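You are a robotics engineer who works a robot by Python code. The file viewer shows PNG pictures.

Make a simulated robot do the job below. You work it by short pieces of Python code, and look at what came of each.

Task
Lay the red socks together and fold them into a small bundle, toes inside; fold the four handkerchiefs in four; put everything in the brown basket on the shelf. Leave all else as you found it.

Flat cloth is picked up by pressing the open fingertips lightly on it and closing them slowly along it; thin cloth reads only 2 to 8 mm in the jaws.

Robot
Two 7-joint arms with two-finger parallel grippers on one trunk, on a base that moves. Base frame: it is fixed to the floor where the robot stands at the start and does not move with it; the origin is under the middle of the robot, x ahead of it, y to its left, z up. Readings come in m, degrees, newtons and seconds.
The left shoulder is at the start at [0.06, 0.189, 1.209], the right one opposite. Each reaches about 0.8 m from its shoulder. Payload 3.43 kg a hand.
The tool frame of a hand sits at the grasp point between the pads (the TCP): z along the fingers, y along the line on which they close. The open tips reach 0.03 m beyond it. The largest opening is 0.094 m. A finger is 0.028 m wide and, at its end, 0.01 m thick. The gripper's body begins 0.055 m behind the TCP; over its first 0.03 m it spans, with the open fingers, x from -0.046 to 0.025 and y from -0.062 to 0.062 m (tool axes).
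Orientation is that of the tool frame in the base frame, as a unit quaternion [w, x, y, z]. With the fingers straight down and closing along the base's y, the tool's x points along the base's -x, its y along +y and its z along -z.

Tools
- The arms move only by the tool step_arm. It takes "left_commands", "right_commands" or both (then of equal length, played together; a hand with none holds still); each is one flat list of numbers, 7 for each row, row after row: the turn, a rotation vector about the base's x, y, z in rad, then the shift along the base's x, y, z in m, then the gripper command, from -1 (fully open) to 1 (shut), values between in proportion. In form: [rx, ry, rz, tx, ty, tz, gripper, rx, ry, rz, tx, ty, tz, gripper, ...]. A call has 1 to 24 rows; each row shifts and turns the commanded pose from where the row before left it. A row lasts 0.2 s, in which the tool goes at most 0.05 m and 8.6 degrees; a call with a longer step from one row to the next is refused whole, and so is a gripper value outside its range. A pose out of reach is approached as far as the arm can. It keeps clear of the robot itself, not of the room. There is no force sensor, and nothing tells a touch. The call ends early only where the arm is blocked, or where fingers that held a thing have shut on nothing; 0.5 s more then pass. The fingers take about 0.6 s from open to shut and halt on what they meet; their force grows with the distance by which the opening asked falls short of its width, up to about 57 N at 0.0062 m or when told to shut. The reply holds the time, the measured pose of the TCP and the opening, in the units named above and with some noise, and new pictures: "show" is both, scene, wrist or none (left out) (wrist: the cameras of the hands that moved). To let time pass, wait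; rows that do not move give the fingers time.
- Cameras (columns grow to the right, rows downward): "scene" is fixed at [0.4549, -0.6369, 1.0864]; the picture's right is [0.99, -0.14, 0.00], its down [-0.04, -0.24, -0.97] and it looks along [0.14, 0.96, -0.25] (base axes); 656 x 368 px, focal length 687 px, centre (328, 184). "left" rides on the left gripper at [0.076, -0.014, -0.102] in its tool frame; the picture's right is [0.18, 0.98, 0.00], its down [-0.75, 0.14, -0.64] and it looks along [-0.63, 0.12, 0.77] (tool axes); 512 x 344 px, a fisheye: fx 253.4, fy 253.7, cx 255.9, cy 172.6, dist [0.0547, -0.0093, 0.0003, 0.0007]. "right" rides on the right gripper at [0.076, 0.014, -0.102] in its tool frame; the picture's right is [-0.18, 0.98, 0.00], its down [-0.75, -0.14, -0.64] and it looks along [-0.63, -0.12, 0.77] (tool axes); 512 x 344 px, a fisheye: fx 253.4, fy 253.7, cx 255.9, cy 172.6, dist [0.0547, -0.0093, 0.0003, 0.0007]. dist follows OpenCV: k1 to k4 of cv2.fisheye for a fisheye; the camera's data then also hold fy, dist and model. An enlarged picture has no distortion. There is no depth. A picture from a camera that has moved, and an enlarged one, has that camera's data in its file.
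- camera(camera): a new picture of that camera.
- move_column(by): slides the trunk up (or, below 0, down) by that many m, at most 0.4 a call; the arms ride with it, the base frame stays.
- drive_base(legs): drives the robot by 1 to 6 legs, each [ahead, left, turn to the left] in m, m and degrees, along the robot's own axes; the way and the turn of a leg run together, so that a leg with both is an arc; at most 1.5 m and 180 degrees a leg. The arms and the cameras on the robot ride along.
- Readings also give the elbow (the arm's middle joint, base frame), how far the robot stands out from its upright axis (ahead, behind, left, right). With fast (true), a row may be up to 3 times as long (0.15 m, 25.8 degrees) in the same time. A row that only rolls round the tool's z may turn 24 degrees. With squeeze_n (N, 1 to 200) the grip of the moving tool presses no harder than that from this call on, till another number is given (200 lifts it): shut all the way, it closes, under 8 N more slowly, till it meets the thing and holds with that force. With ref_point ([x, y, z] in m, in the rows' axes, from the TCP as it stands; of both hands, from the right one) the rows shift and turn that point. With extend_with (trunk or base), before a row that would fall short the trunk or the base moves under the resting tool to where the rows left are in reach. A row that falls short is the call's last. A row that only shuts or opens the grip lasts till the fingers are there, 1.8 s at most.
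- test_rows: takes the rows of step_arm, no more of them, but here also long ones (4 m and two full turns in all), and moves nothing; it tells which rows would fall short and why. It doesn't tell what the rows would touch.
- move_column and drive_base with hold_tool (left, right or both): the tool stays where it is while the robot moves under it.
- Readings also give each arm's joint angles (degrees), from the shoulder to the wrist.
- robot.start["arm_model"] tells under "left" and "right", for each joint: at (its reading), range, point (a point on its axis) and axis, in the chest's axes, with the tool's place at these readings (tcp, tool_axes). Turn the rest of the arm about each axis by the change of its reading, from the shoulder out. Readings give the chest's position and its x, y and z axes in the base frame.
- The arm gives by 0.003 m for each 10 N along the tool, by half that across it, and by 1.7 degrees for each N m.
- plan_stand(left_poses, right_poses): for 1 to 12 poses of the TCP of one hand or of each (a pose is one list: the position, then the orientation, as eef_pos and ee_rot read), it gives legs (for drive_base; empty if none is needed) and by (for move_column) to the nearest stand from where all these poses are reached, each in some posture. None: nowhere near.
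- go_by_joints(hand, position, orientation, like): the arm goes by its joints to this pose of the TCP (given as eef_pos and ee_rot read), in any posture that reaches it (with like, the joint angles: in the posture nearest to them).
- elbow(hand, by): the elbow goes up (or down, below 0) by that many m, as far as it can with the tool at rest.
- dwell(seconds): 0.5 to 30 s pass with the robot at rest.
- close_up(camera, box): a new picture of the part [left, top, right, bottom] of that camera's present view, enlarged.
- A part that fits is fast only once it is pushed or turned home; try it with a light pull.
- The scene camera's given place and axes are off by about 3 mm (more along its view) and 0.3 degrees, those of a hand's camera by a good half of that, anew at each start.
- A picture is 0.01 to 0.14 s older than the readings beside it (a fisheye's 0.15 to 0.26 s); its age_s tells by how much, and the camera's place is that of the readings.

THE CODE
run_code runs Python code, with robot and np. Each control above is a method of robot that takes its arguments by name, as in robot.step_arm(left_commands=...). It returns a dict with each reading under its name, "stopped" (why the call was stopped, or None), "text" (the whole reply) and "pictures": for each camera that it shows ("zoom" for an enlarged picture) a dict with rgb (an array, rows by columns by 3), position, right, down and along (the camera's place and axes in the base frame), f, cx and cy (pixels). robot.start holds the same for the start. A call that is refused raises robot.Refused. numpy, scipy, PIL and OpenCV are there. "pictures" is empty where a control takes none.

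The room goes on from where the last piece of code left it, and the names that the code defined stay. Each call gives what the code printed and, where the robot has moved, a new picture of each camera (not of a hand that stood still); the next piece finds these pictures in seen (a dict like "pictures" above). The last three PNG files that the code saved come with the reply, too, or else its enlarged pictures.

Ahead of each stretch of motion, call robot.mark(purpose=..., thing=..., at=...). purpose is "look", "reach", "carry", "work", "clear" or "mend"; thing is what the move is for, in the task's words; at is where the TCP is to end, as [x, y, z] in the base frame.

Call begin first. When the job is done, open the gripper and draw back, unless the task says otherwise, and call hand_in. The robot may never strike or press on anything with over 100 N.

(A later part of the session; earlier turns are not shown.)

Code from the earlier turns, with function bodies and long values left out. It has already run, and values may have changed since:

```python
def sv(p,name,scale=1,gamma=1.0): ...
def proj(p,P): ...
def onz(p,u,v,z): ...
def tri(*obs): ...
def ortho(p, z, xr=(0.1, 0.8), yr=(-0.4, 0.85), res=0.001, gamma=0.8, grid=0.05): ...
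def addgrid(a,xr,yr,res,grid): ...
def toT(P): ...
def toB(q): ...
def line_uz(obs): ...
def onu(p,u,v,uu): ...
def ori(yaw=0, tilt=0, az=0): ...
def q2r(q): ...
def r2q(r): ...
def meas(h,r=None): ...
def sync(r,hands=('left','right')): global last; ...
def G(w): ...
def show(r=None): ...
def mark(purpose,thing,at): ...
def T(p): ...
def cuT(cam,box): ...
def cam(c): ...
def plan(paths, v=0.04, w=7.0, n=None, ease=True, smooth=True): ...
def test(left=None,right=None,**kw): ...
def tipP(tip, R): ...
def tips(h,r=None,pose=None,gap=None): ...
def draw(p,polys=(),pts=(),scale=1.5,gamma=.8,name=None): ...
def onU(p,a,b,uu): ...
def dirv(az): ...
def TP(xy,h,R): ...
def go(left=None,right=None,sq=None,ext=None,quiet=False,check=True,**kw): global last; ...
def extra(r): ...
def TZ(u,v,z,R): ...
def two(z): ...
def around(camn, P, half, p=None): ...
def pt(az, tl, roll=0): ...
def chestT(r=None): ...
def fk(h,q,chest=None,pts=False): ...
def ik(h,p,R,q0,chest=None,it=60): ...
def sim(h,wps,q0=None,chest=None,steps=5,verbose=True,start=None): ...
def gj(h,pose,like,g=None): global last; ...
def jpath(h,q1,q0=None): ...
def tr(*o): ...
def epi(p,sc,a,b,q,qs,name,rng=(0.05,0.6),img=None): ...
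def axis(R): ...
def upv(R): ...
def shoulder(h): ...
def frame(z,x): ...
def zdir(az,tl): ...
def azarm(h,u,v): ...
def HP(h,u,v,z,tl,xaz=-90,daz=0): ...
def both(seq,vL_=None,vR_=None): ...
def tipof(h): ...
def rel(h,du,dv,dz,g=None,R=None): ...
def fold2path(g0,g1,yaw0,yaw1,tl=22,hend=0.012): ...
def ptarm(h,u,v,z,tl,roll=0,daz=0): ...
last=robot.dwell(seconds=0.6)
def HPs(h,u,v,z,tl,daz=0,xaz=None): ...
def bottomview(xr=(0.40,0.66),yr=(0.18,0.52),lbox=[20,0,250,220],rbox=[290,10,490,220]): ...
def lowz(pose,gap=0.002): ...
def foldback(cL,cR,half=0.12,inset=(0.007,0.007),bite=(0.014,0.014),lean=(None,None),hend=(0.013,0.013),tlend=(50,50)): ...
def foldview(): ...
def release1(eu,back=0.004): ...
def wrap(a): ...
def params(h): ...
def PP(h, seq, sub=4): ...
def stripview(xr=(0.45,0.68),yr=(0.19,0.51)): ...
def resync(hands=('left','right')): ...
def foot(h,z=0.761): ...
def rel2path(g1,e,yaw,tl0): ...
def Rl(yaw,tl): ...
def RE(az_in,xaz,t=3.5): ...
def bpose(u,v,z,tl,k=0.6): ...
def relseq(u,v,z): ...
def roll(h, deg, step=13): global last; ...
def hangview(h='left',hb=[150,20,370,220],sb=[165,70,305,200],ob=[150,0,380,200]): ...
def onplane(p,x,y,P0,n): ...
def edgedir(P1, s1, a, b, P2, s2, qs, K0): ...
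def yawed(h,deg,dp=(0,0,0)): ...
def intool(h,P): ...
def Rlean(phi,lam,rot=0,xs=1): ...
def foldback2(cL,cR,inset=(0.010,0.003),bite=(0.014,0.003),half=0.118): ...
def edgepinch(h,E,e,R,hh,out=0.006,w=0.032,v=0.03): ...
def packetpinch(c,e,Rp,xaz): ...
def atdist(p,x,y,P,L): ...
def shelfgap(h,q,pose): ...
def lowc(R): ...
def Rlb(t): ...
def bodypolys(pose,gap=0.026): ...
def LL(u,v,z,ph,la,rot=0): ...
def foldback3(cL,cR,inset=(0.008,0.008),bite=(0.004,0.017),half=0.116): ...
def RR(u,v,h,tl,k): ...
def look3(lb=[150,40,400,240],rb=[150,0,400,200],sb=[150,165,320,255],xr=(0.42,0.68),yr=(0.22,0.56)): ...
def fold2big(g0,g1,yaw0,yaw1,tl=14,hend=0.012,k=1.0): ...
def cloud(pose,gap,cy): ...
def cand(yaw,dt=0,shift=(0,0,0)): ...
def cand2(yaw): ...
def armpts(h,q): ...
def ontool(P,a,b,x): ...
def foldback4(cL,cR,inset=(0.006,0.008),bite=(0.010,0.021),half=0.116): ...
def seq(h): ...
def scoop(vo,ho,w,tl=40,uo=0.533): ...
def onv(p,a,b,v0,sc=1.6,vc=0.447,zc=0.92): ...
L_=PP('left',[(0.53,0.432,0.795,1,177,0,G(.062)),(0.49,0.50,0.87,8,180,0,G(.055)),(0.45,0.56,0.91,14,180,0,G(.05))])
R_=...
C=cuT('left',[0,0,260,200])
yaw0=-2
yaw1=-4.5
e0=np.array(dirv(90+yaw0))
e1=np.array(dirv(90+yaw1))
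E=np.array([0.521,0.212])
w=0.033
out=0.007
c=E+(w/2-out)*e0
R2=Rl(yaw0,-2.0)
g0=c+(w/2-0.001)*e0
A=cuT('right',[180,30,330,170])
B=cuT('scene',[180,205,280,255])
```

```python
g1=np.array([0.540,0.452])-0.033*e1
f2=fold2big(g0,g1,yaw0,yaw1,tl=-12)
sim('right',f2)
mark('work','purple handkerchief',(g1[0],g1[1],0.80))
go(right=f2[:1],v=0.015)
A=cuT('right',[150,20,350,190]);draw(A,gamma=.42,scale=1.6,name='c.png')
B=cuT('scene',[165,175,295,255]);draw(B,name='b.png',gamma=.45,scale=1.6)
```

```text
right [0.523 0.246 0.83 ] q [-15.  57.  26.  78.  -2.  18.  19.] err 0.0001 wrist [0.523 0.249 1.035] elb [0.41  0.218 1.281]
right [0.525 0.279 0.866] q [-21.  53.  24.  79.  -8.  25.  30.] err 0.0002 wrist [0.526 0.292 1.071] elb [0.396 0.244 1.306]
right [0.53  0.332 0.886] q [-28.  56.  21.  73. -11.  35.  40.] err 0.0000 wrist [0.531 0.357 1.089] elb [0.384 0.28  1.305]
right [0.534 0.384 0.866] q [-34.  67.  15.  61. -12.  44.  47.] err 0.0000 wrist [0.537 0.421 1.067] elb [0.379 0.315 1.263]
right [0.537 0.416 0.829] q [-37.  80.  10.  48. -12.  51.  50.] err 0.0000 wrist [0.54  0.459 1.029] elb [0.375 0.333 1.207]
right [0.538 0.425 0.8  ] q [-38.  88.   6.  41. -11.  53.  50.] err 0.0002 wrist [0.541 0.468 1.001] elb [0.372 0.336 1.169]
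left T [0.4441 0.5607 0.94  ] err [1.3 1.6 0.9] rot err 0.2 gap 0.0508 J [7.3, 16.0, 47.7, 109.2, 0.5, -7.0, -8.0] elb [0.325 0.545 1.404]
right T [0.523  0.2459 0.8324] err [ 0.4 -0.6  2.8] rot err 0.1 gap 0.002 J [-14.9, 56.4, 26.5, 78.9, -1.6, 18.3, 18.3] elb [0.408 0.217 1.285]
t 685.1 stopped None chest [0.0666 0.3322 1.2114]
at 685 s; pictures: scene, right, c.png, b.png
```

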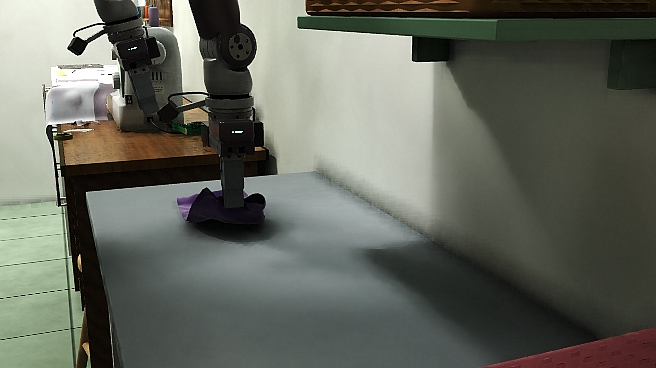

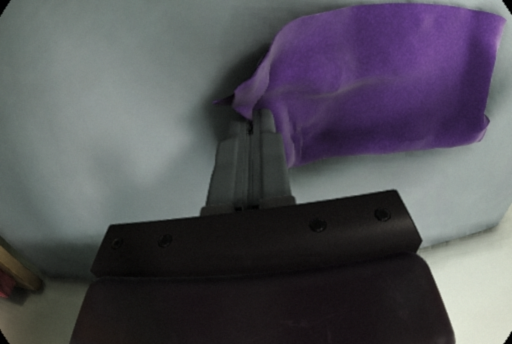

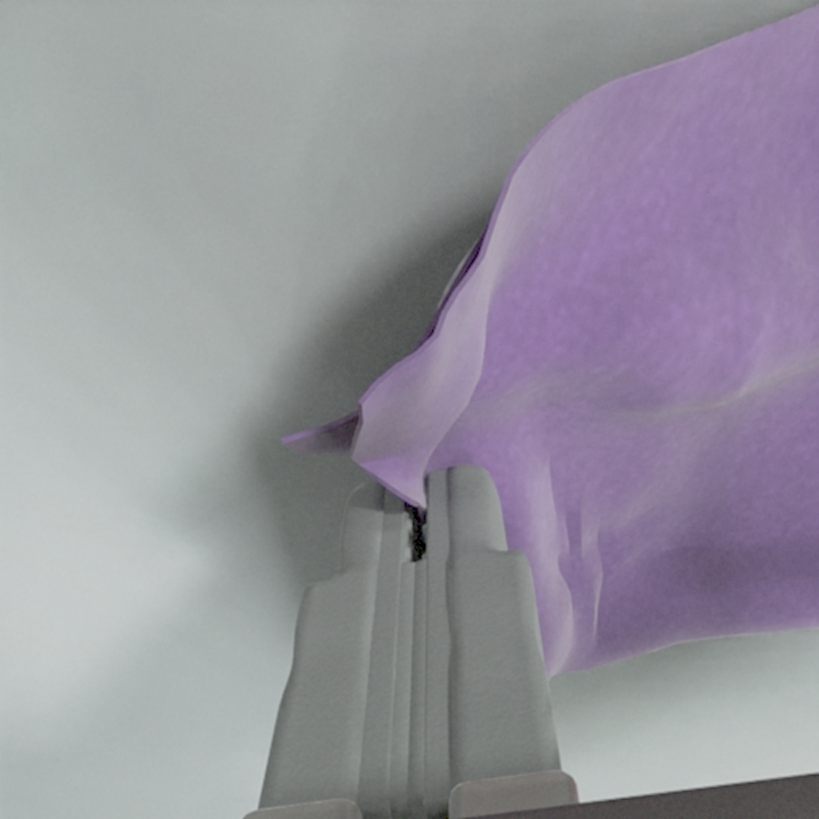

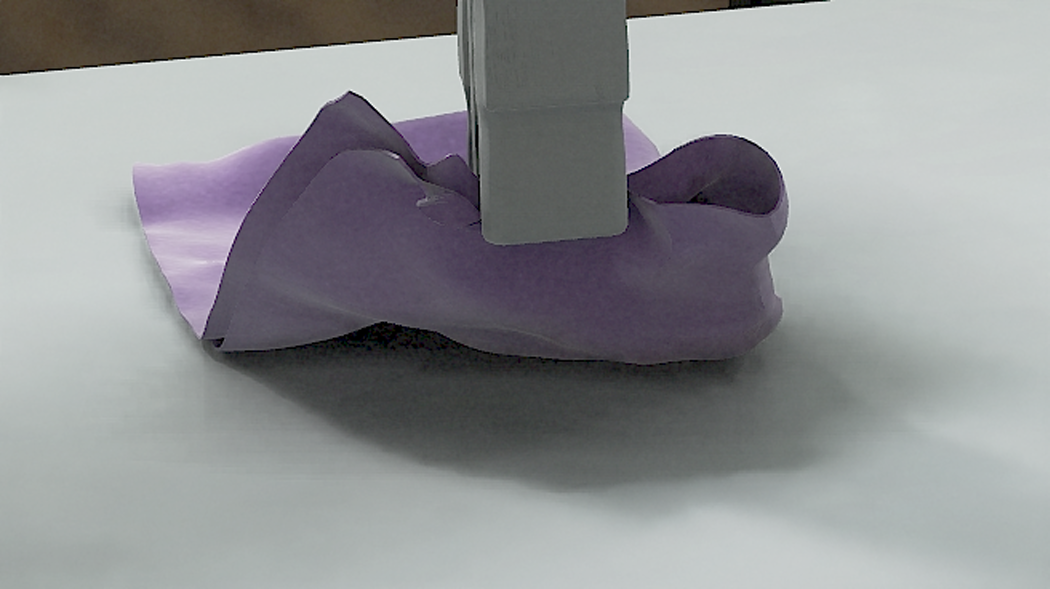

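```python
f2=fold2big(g0,g1,yaw0,yaw1,tl=-10)
go(right=f2[1:3],v=0.022)
A=cuT('right',[150,0,450,220]);draw(A,gamma=.42,scale=1.2,name='c.png')
B=cuT('scene',[160,140,300,255]);draw(B,name='b.png',gamma=.45,scale=1.4)
C=cuT('left',[0,0,260,200])
sv(np.hstack([ortho(C,.764,(0.43,0.63),(0.26,0.50),0.0004,gamma=.45,grid=.02),ortho(A,.764,(0.43,0.63),(0.26,0.50),0.0004,gamma=.45,grid=.02)]),'a.png')
```

```text
left T [0.4443 0.5608 0.9399] err [1.5 1.7 0.8] rot err 0.2 gap 0.0508 J [7.3, 16.0, 47.7, 109.1, 0.5, -7.0, -8.0] elb [0.325 0.545 1.404]
right T [0.5309 0.331  0.8882] err [ 1.1 -0.2  2.1] rot err 0.1 gap 0.002 J [-27.5, 54.5, 21.1, 74.4, -9.7, 33.4, 38.7] elb [0.383 0.277 1.31 ]
t 686.7 stopped None chest [0.0668 0.3324 1.2114]
at 687 s; pictures: scene, right, c.png, b.png, a.png
```

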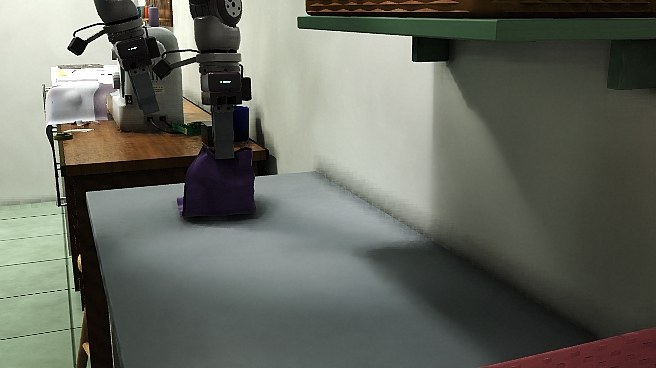

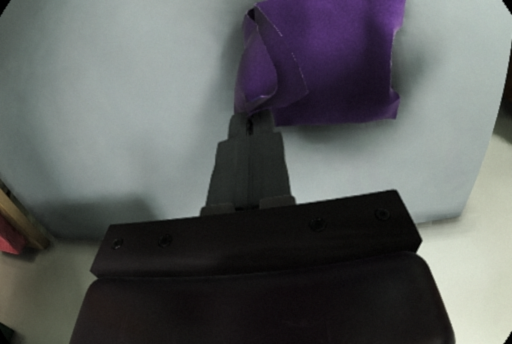

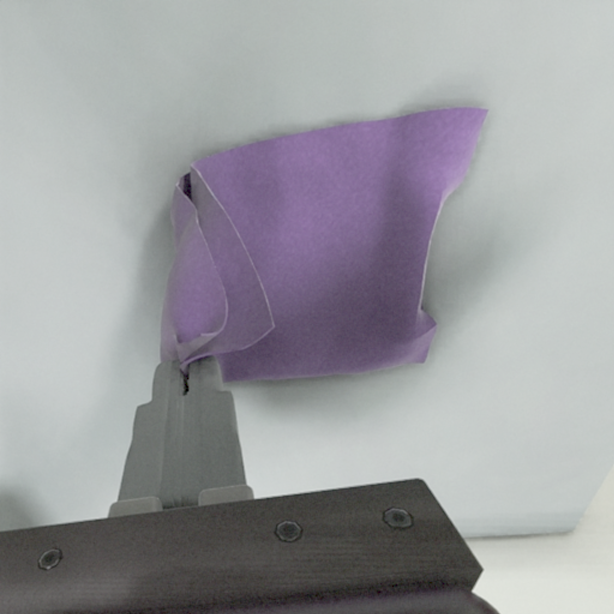

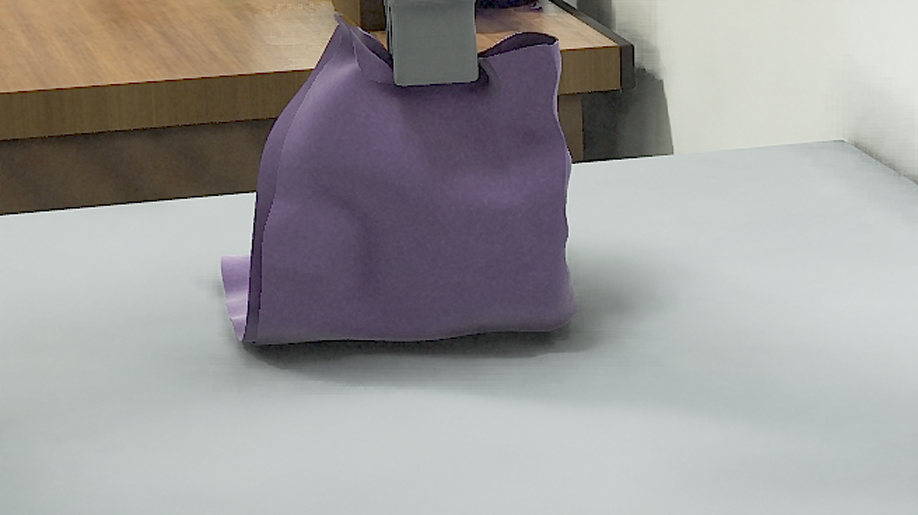

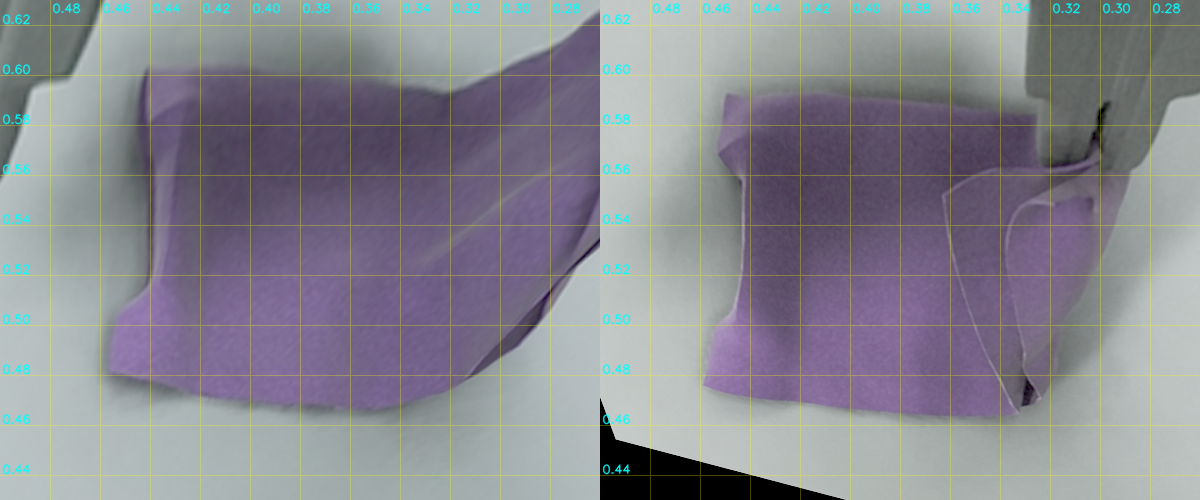

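```python
g1=np.array([0.534,0.417]);yaw1=-4
f2=fold2big(g0,g1,yaw0,yaw1,tl=-10)
go(right=f2[3:5],v=0.02)
A=cuT('right',[120,0,380,200]);draw(A,gamma=.42,scale=1.4,name='c.png')
B=cuT('scene',[160,150,290,240]);draw(B,name='b.png',gamma=.45,scale=1.4)
C=cuT('left',[0,0,230,180]);draw(C,gamma=.42,scale=1.4,name='a.png')
```

```text
left T [0.4441 0.5611 0.9399] err [1.3 2.  0.8] rot err 0.2 gap 0.0508 J [7.3, 16.0, 47.7, 109.2, 0.7, -7.0, -8.1] elb [0.325 0.545 1.404]
right T [0.5345 0.4132 0.8312] err [0.7 0.  2.6] rot err 0.3 gap 0.002 J [-36.8, 75.6, 12.5, 52.6, -10.7, 46.2, 48.6] elb [0.375 0.329 1.222]
t 688.5 stopped None chest [0.0665 0.333  1.2113]
at 689 s; pictures: scene, right, c.png, b.png, a.png
```

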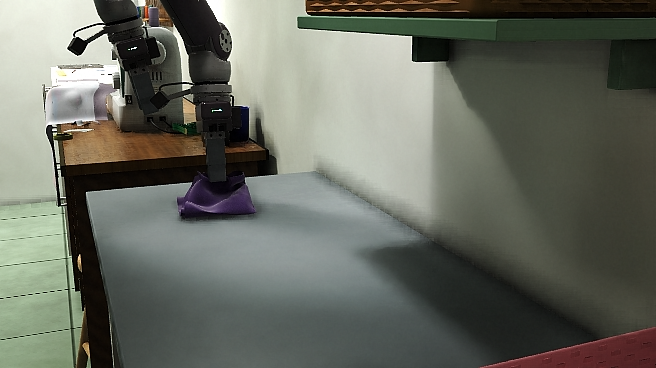

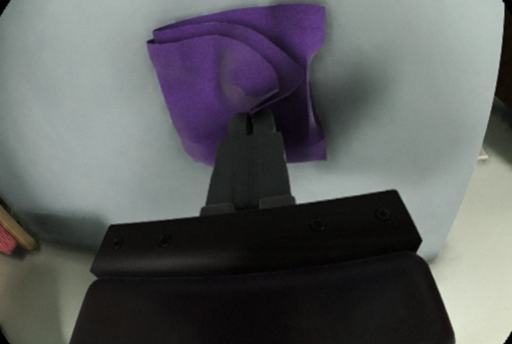

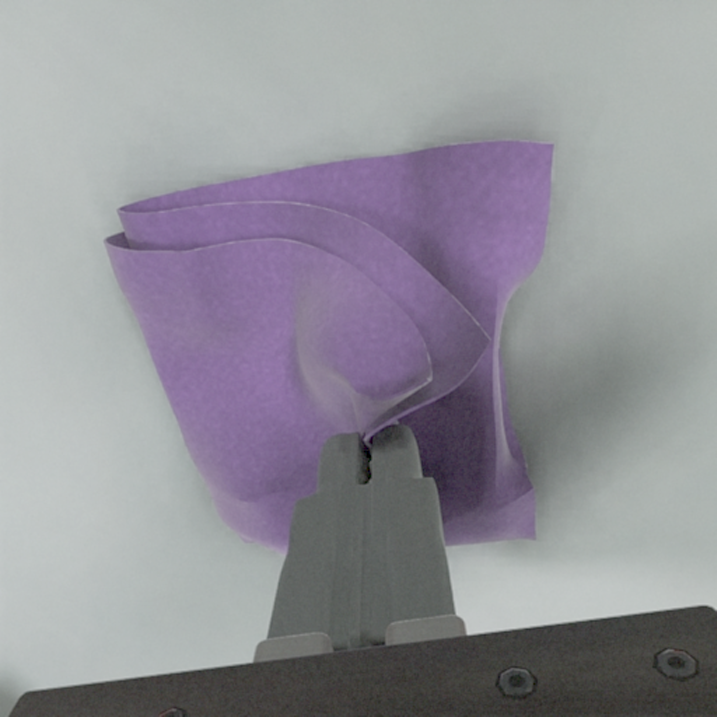

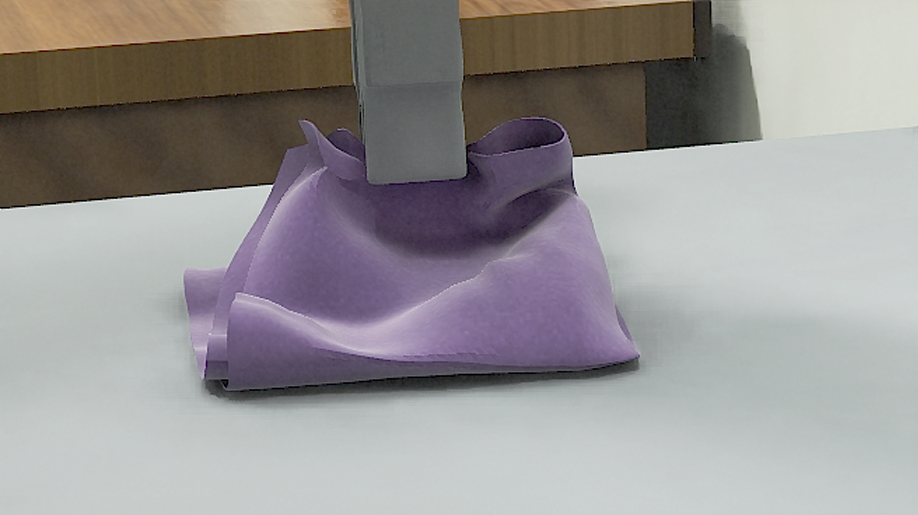

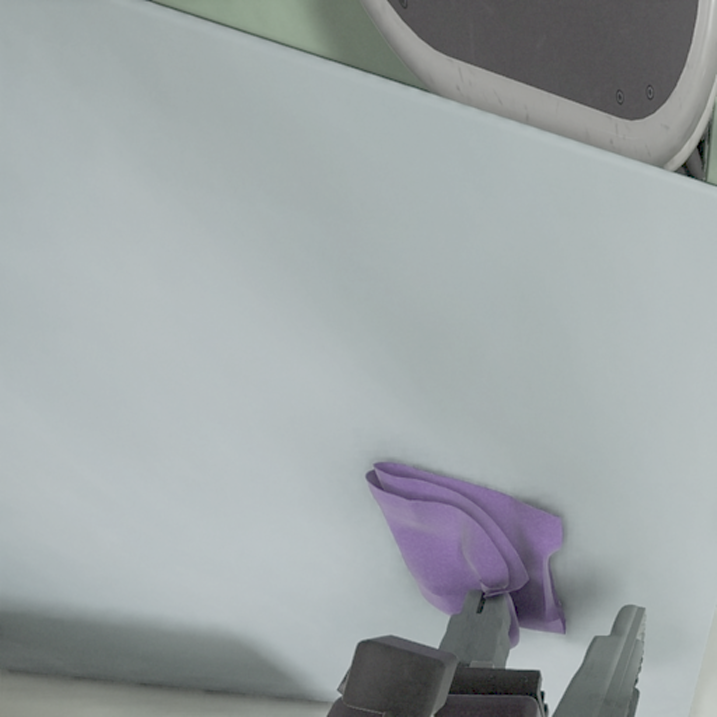

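```python
g1=np.array([0.531,0.419]);Ra=Rl(yaw1,10);Rb=Rl(yaw1,6);Rc=Rl(yaw1,2)
Lr=PP('left',[(0.42,0.60,0.94,14,180,0,G(.05))],sub=1)
go(right=[(TP(g1,0.014,Ra),Ra)],left=Lr,n=[4],quiet=True)
mark('clear','purple handkerchief',(0.535,0.44,0.86))
go(right=[(TP(g1+0.004*e1,0.012,Rb),Rb,G(.006)),(TP(g1+0.013*e1,0.013,Rc),Rc,G(.026)),(TP(g1+0.047*e1,0.013,Rc),Rc,G(.026)),(TP(g1+0.04*e1,0.06,Rl(yaw1,0)),Rl(yaw1,0))],n=[1.5,3,3.5,2.5])
A=cuT('right',[80,0,340,200]);draw(A,gamma=.42,scale=1.4,name='c.png')
B=cuT('scene',[160,160,290,240]);draw(B,name='b.png',gamma=.45,scale=1.4)
sv(ortho(A,.768,(0.43,0.63),(0.28,0.50),0.0003,gamma=.45,grid=.02),'a.png')
```

```text
left T [0.414  0.5989 0.9695] err [1.  0.8 0.4] rot err 0.1 gap 0.0508 J [15.1, 7.6, 47.6, 115.8, 1.8, -5.2, -17.1] elb [0.291 0.565 1.431]
right T [0.5342 0.4585 0.8517] err [ 0.1 -0.3  2.7] rot err 0.4 gap 0.026 J [-37.9, 72.3, 13.0, 53.5, -0.5, 41.4, 42.2] elb [0.371 0.333 1.239]
t 693.1 stopped None chest [0.0662 0.3331 1.2113]
at 693 s; pictures: scene, right, left, c.png, b.png, a.png
```

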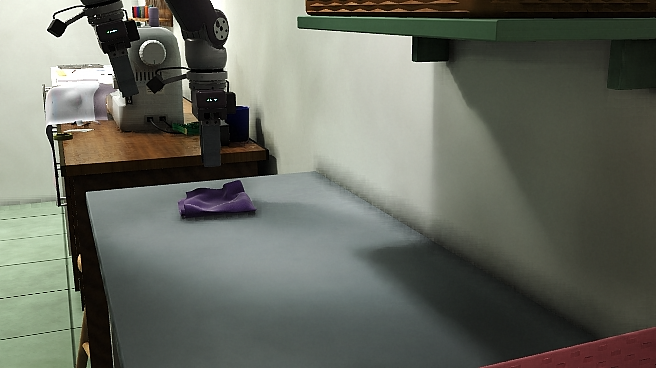

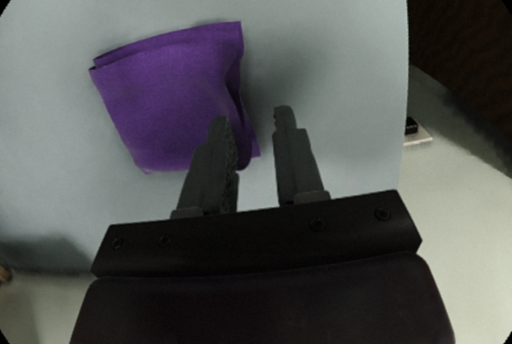

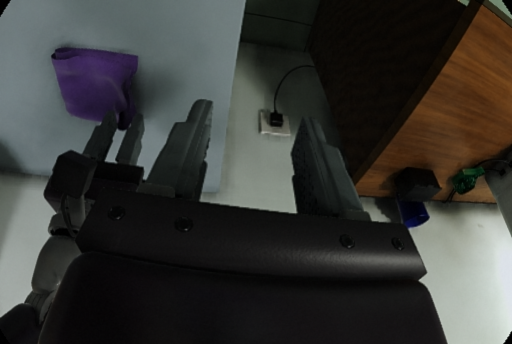

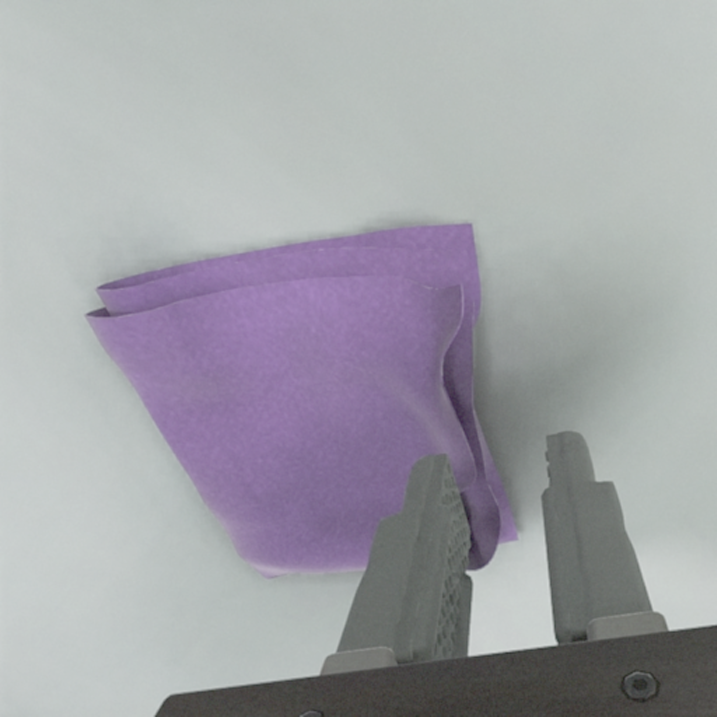

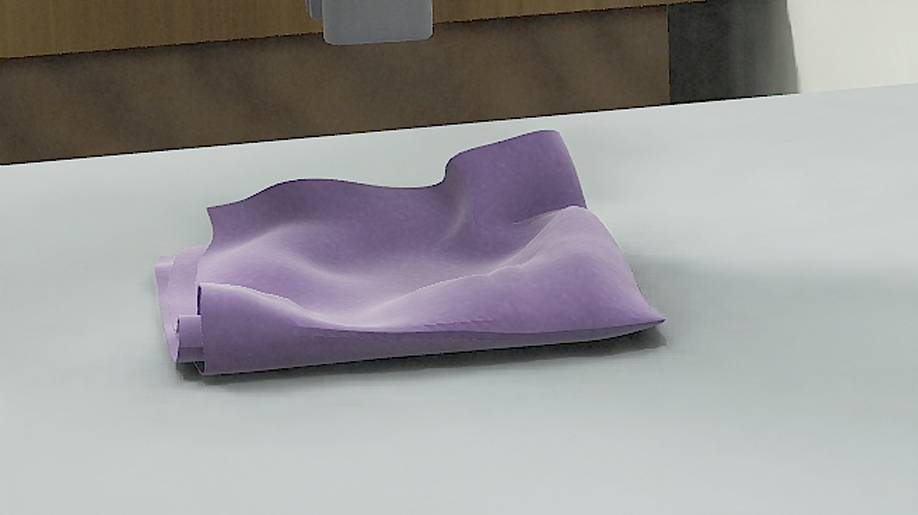

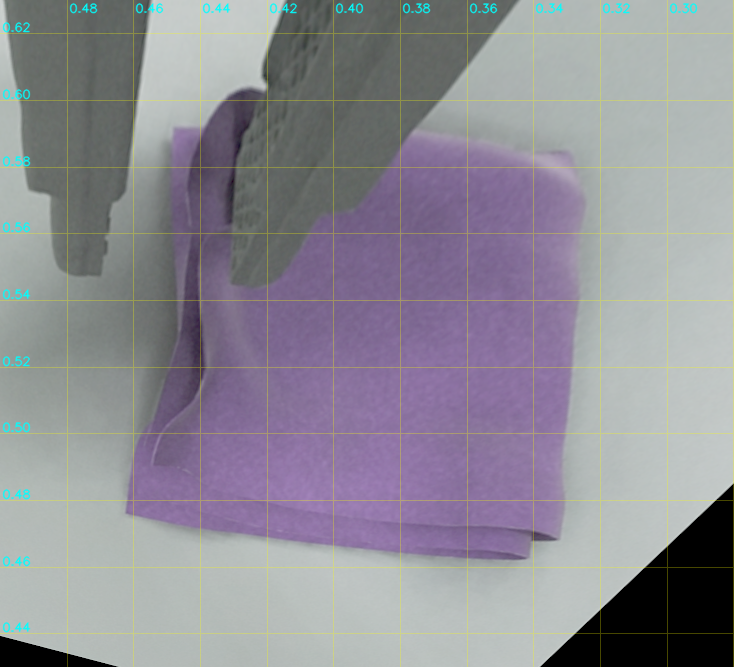

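```python
rot=-4;Rp=RE(180+rot,90+rot,0.5);e=np.array(dirv(180+rot))
R_=PP('right',[(0.555,0.425,0.832,0,132,0,G(.036)),(0.575,0.385,0.822,0,90+rot,0,G(.042))],sub=3)
sim('right',R_[2::3]+[(TP((0.575,0.385),-0.003,Rp),Rp)])
mark('reach','purple handkerchief',(0.575,0.385,0.85))
go(right=R_,v=0.02,w=8)
A=cuT('right',[130,0,420,220]);draw(A,gamma=.42,scale=1.4,name='c.png')
B=cuT('scene',[160,160,290,240]);draw(B,name='b.png',gamma=.45,scale=1.4)
sv(ortho(A,.768,(0.43,0.65),(0.28,0.50),0.0003,gamma=.45,grid=.02),'a.png')
```

```text
right [0.555 0.425 0.862] q [-33.  70.  14.  55.   0.  41.  81.] err 0.0001 wrist [0.555 0.425 1.067] elb [0.384 0.314 1.248]
right [0.575 0.385 0.852] q [-28.  71.  14.  55.   0.  40. 122.] err 0.0001 wrist [0.575 0.385 1.057] elb [0.398 0.291 1.242]
right [0.575 0.385 0.786] q [-28.  85.  11.  44.   1.  41. 122.] err 0.0000 wrist [0.577 0.385 0.991] elb [0.4   0.291 1.175]
left T [0.414  0.5988 0.9696] err [1.  0.7 0.5] rot err 0.1 gap 0.0508 J [15.2, 7.5, 47.7, 115.9, 1.6, -5.2, -17.0] elb [0.291 0.565 1.431]
right T [0.5752 0.3838 0.8541] err [ 0.2 -1.2  2.1] rot err 0.3 gap 0.041 J [-28.2, 70.1, 14.6, 55.5, 0.2, 40.0, 122.0] elb [0.398 0.288 1.246]
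t 696.0 stopped None chest [0.0665 0.3328 1.2113]
at 696 s; pictures: scene, right, c.png, b.png, a.png
```

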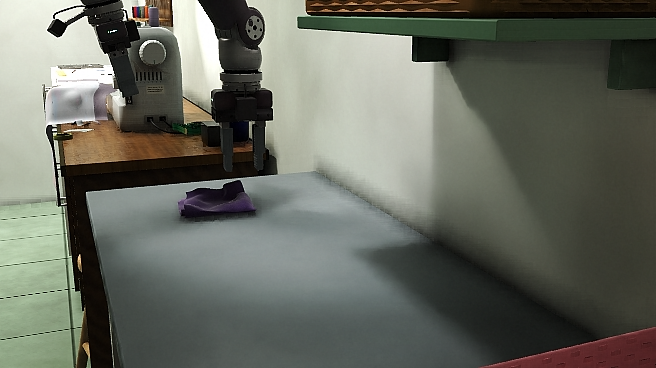

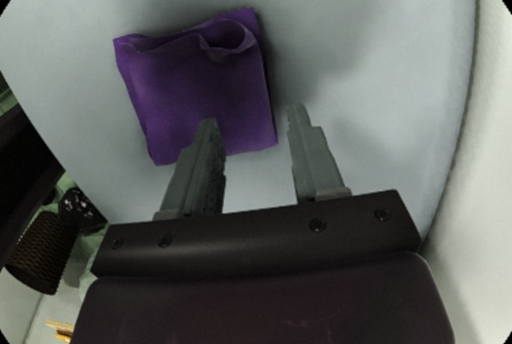

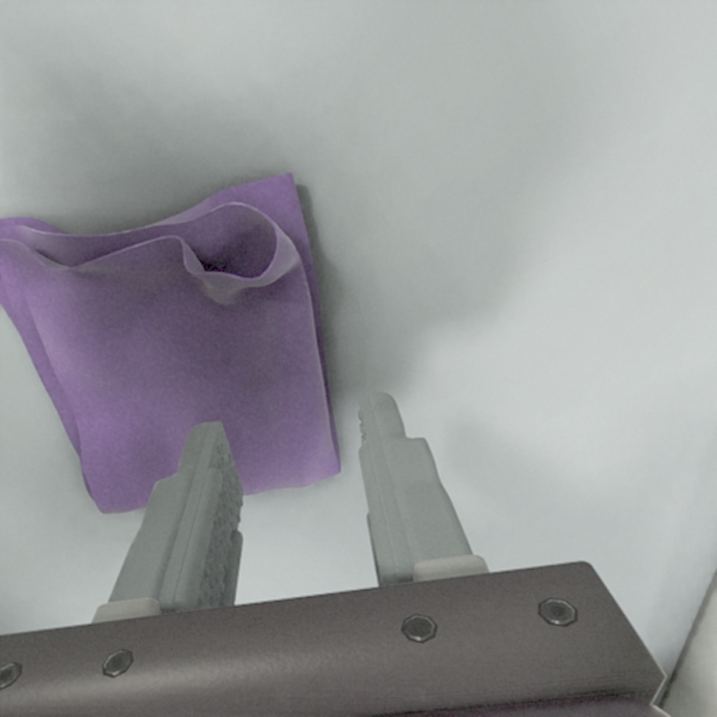

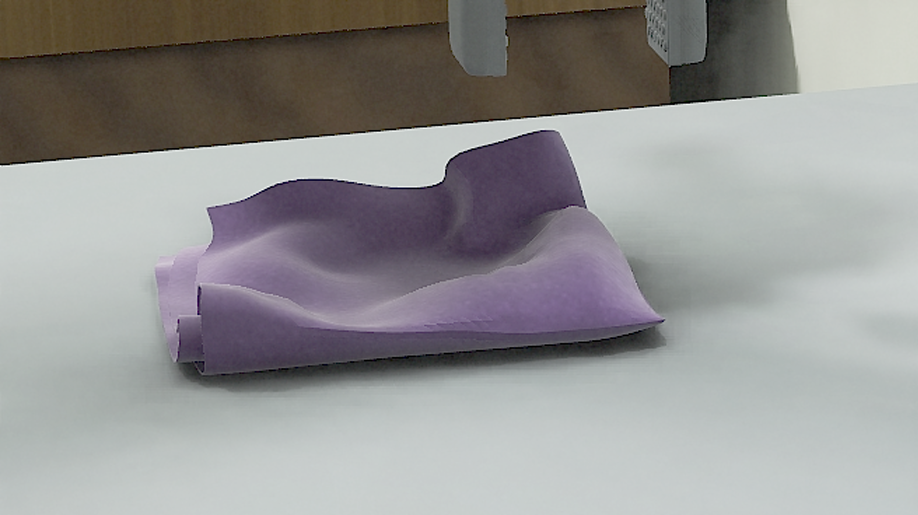

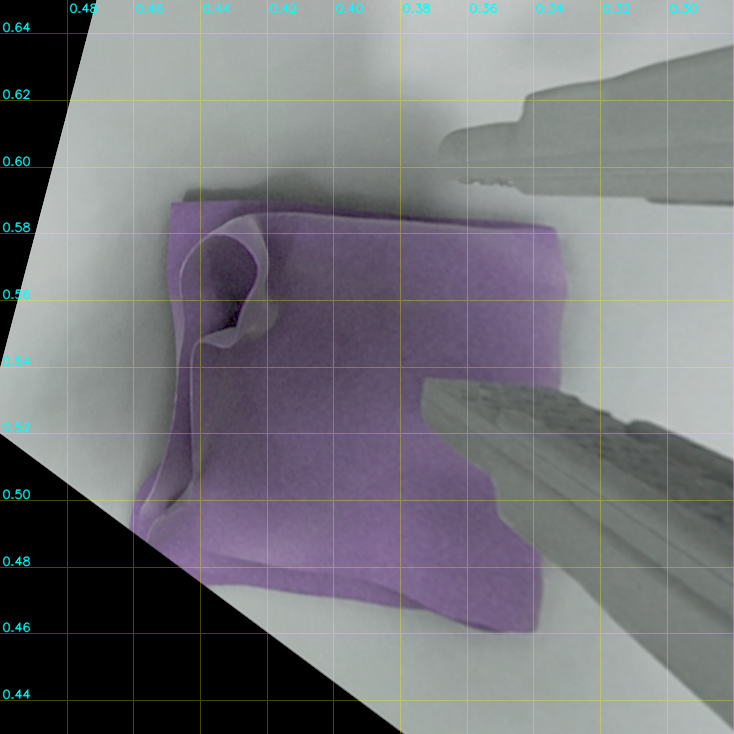

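```python
c=np.array([0.5742,0.386])
mark('reach','purple handkerchief',(0.557,0.387,0.79))
go(right=[(TP(c,0.022,Rp),Rp,G(.042)),(TP(c,-0.003,Rp),Rp,G(.042))],v=[0.03,0.011],quiet=True)
go(right=[(TP(c+0.010*e,-0.003,Rp),Rp,G(.020))],n=[4],ease=False,smooth=False)
A=cuT('right',[150,0,360,170]);draw(A,gamma=.42,scale=1.5,name='c.png')
B=cuT('scene',[170,165,280,230]);draw(B,name='b.png',gamma=.42,scale=1.5)
```

```text
left T [0.4141 0.5986 0.9698] err [1.1 0.5 0.7] rot err 0.1 gap 0.0508 J [15.1, 7.5, 47.6, 115.8, 1.8, -5.1, -17.2] elb [0.29  0.564 1.432]
right T [0.5664 0.3866 0.7913] err [ 1.9 -0.1  5.3] rot err 0.1 gap 0.0182 J [-28.9, 80.9, 13.5, 47.9, 0.5, 38.2, 122.4] elb [0.397 0.292 1.19 ]
t 698.7 stopped None chest [0.0662 0.3327 1.2114]
at 699 s; pictures: scene, right, c.png, b.png
```

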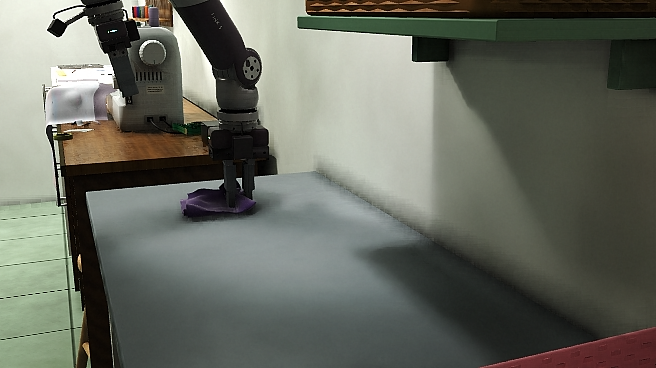

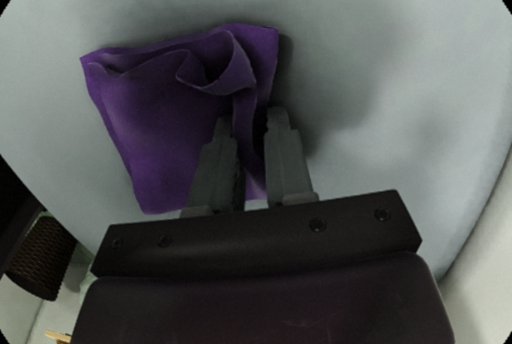

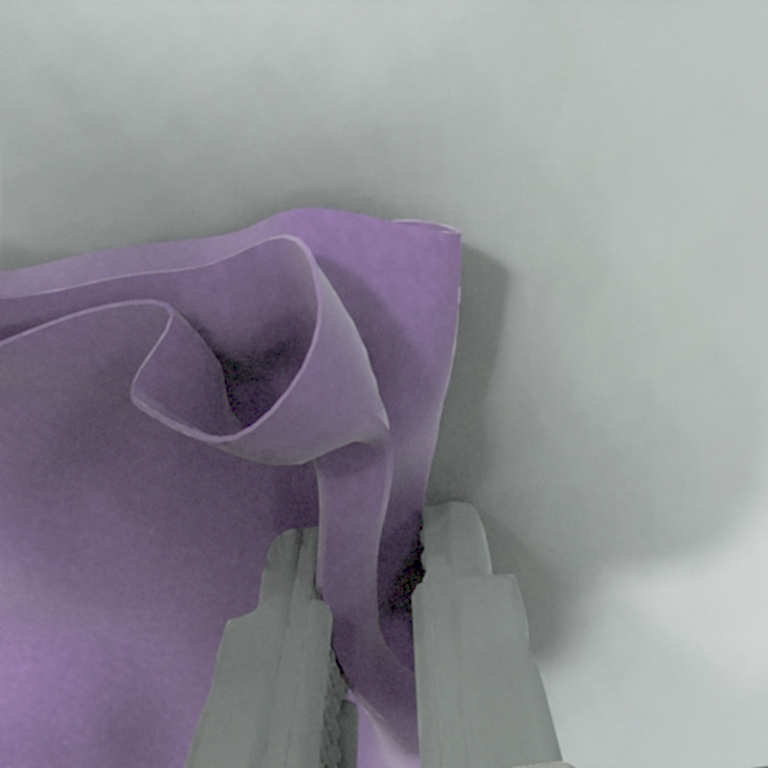

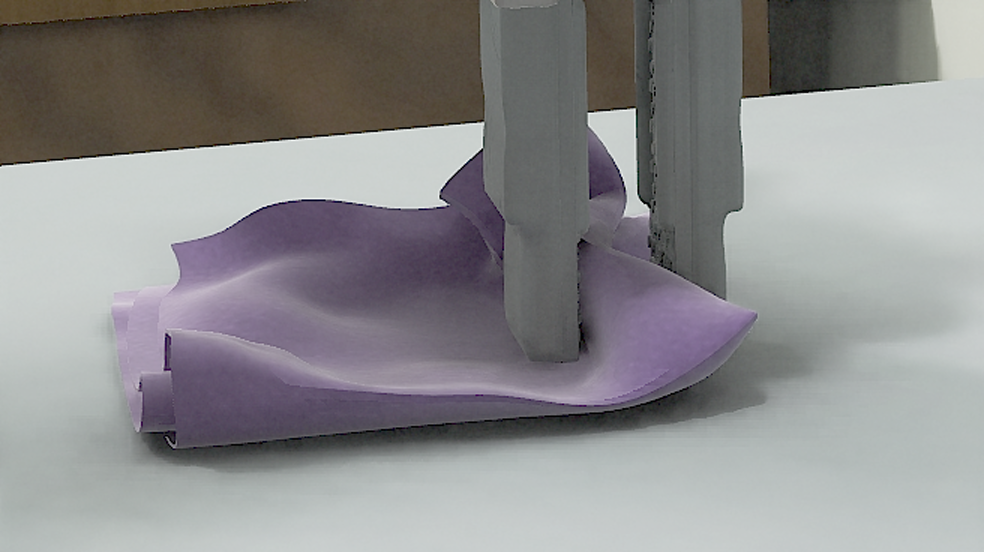

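```python
go(right=[(TP(c+0.0178*e,-0.0025,Rp),Rp,1),(TP(c+0.0182*e,-0.002,Rp),Rp,1),(TP(c+0.019*e,0.002,Rp),Rp,1)],n=[3,2,1],ease=False,smooth=False)
mark('carry','purple handkerchief',(0.65,0.04,1.15))
go(right=[(TP(c+0.024*e,0.042,Rp),Rp,1)],v=0.015)
A=cuT('right',[100,0,360,200]);draw(A,gamma=.42,scale=1.5,name='c.png')
B=cuT('scene',[165,150,285,230]);draw(B,name='b.png',gamma=.42,scale=1.5)
```

```text
left T [0.4142 0.5987 0.9698] err [1.2 0.6 0.7] rot err 0.1 gap 0.0508 J [15.1, 7.5, 47.6, 115.9, 1.8, -5.1, -17.1] elb [0.289 0.564 1.432]
right T [0.5553 0.3867 0.7935] err [-0.2 -0.6  2.5] rot err 0.1 gap 0.0025 J [-29.5, 77.7, 15.8, 51.5, 0.6, 35.4, 123.0] elb [0.395 0.295 1.201]
t 700.2 stopped None chest [0.0666 0.3329 1.2112]
left T [0.4142 0.5987 0.9698] err [1.2 0.6 0.7] rot err 0.1 gap 0.0508 J [15.1, 7.5, 47.6, 115.9, 1.8, -5.1, -17.1] elb [0.289 0.564 1.432]
right T [0.5506 0.3873 0.8338] err [ 0.1 -0.4  2.8] rot err 0.1 gap 0.0025 J [-29.8, 69.0, 18.0, 58.2, 0.6, 35.1, 123.3] elb [0.392 0.296 1.242]
t 701.4 stopped None chest [0.0665 0.3329 1.2113]
at 701 s; pictures: scene, right, c.png, b.png
```

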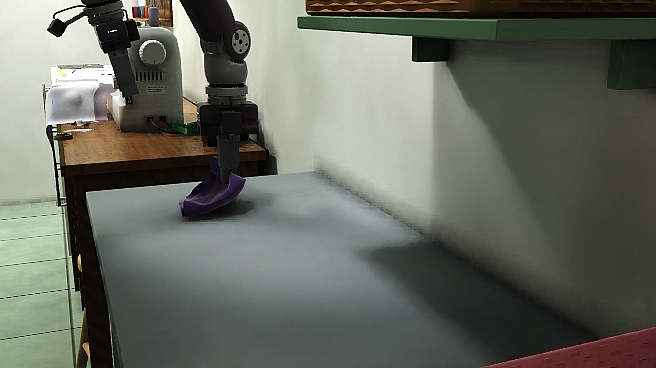

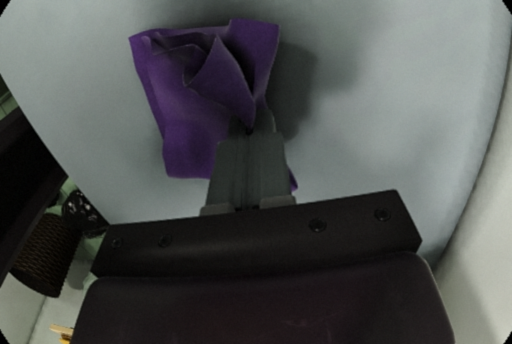

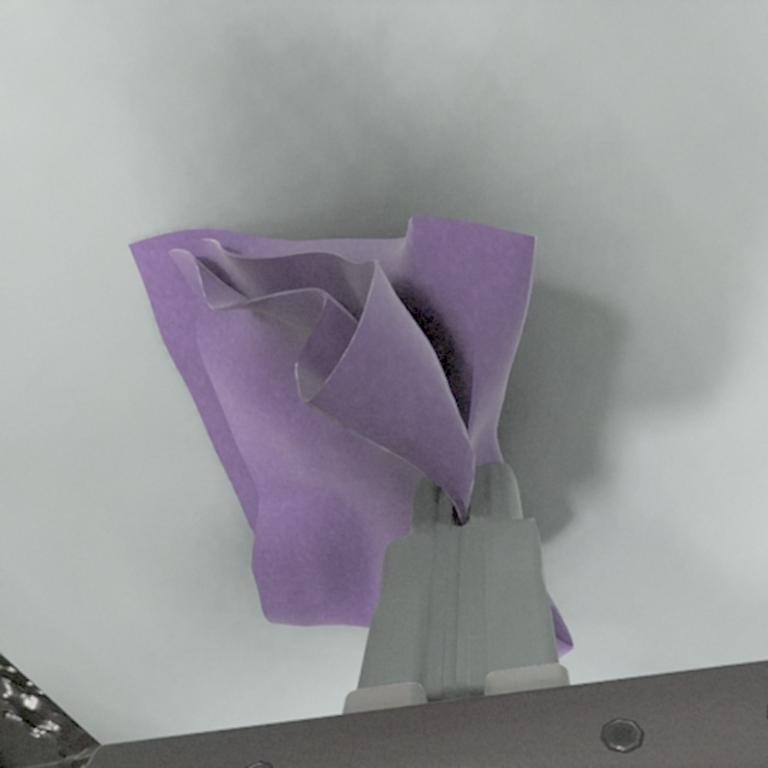

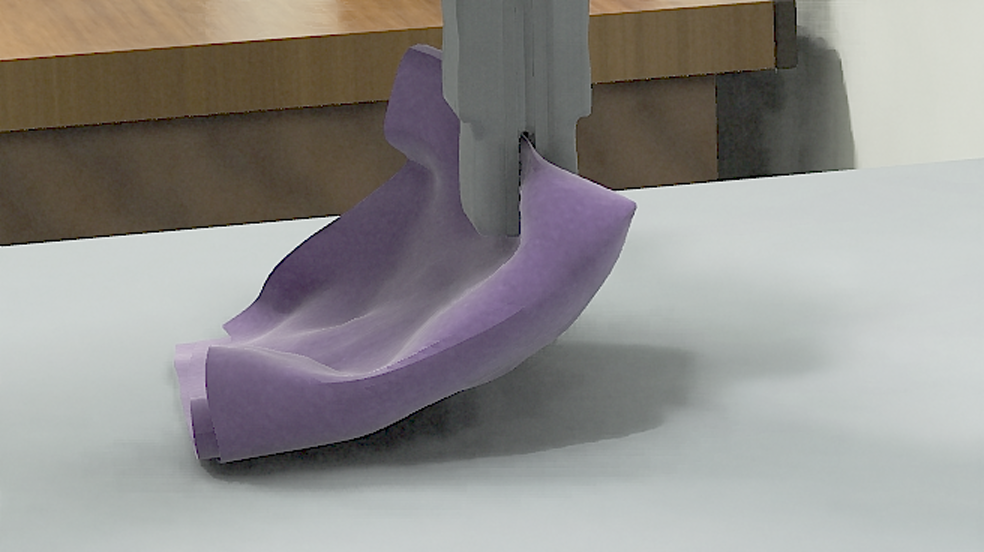

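```python
C=cuT('left',[20,20,180,150]);draw(C,gamma=.42,scale=1.5,name='a.png')
```

```text
at 701 s; pictures: a.png
```

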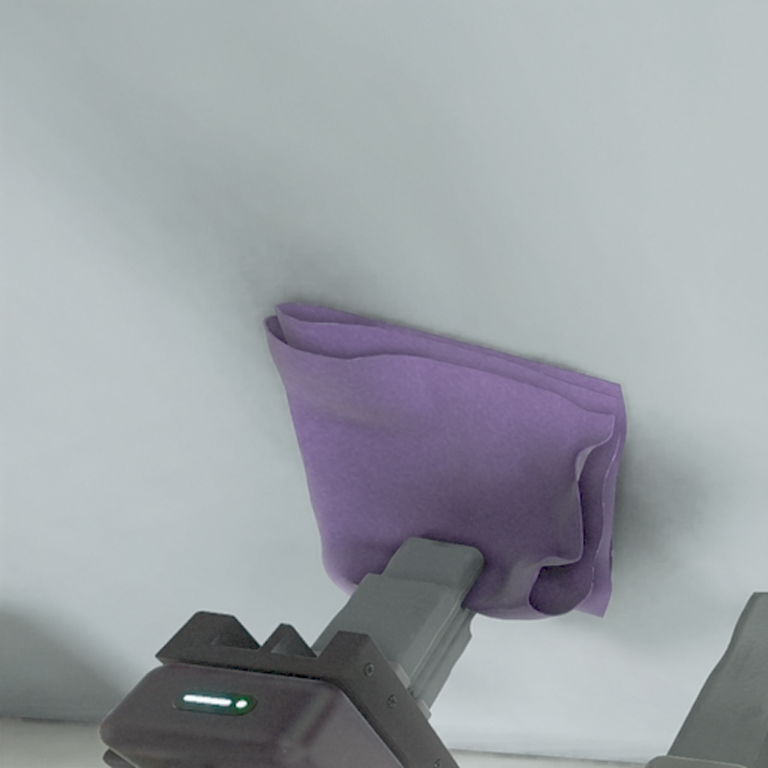

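```python
print(tr((C,1.5,603,617),(A,1.5,535,238)))
vb=0.040
seqc=[(0.515,0.365,0.885,0,98,0),(0.468,0.26,1.02,17,135,0),(0.47,0.13,1.16,36,185,0),(0.54,0.07,1.258,50,230,0),(0.65,vb,1.266,52,262,2),bpose(0.72,vb,1.245,52,0.55)]
R_=PP('right',seqc,sub=3)
q=np.array(last['right_joint angles']);st=None
for w_ in R_:
    ok,q=sim('right',[w_],q0=q,verbose=False);print(ok,(w_[0]+0.03*axis(w_[1])).round(3),q.round(0),shelfgap('right',q,w_))
t=test(None,R_,v=0.03,w=6.5)
```

```text
(array([0.5771, 0.4457, 0.8103]), [0.0015, 0.0015])
True [0.54  0.385 0.824] [-30.  63.  20.  63.   0.  33. 122.] 0.251
True [0.528 0.376 0.852] [-30.  56.  22.  70.   0.  32. 118.] 0.251
True [0.515 0.365 0.885] [-30.  48.  24.  77.   0.  31. 111.] 0.249
True [0.497 0.341 0.925] [-28.  36.  27.  88.   0.  25. 101.] 0.235
True [0.477 0.302 0.972] [-24.  20.  31. 103.   0.  15.  84.] 0.214
True [0.468 0.26  1.02 ] [-19.   6.  32. 115.   0.   9.  65.] 0.198
True [0.468 0.215 1.068] [-12.  -4.  29. 123.   0.   7.  43.] 0.191
True [0.469 0.167 1.117] [ -4. -12.  25. 130.   0.   7.  18.] 0.203
True [0.47 0.13 1.16] [  2. -17.  20. 133.   0.   8.  -9.] 0.226
True [0.482 0.105 1.201] [  6. -18.  14. 134.   0.   8. -35.] 0.244
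True [0.509 0.085 1.239] [  8. -16.  12. 130.   0.   8. -56.] 0.251
True [0.54  0.07  1.258] [ 10. -12.  11. 124.   0.   7. -70.] 0.246
True [0.575 0.056 1.262] [ 11.  -6.  11. 118.   4.   7. -84.] 0.232
True [0.615 0.045 1.265] [ 12.   0.  12. 109.  11.   8. -98.] 0.219
True [0.65  0.04  1.266] [  12.    6.   12.  101.   15.   10. -107.] 0.212
True [0.677 0.04  1.263] [  12.   11.   12.   95.   18.   11. -113.] 0.207
True [0.701 0.04  1.256] [  12.   15.   13.   89.   23.   12. -119.] 0.2
True [0.72  0.04  1.245] [  12.   18.   14.   84.   28.   13. -125.] 0.189
N 35 every row is in reach
at 701 s; pictures: scene
```

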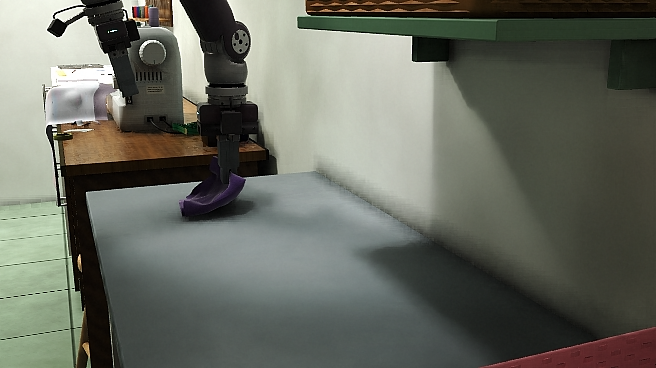

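```python
mark('carry','purple handkerchief',(0.70,0.04,1.265))
go(right=R_,v=0.03,w=6.5)
A=cuT('right',[60,0,400,220]);draw(A,gamma=.5,scale=1.5,name='c.png')
sv(ortho(A,1.11,(0.58,0.82),(-0.30,0.14),0.0005,gamma=.55,grid=.02),'a.png')
C=T(seen['left']) if False else None
```

```text
left T [0.414  0.5975 0.9702] err [ 1.  -0.6  1.1] rot err 0.2 gap 0.0508 J [15.1, 6.7, 49.9, 114.2, 1.9, -5.0, -17.2] elb [0.289 0.564 1.431]
right T [0.6967 0.0411 1.2657] err [ 0.3 -0.8  2.2] rot err 0.2 gap 0.0025 J [12.1, 17.2, 15.2, 84.1, 28.5, 13.1, -125.4] elb [0.282 0.108 1.483]
t 710.0 stopped None chest [0.0663 0.3315 1.2149]
at 710 s; pictures: scene, right, c.png, a.png
```

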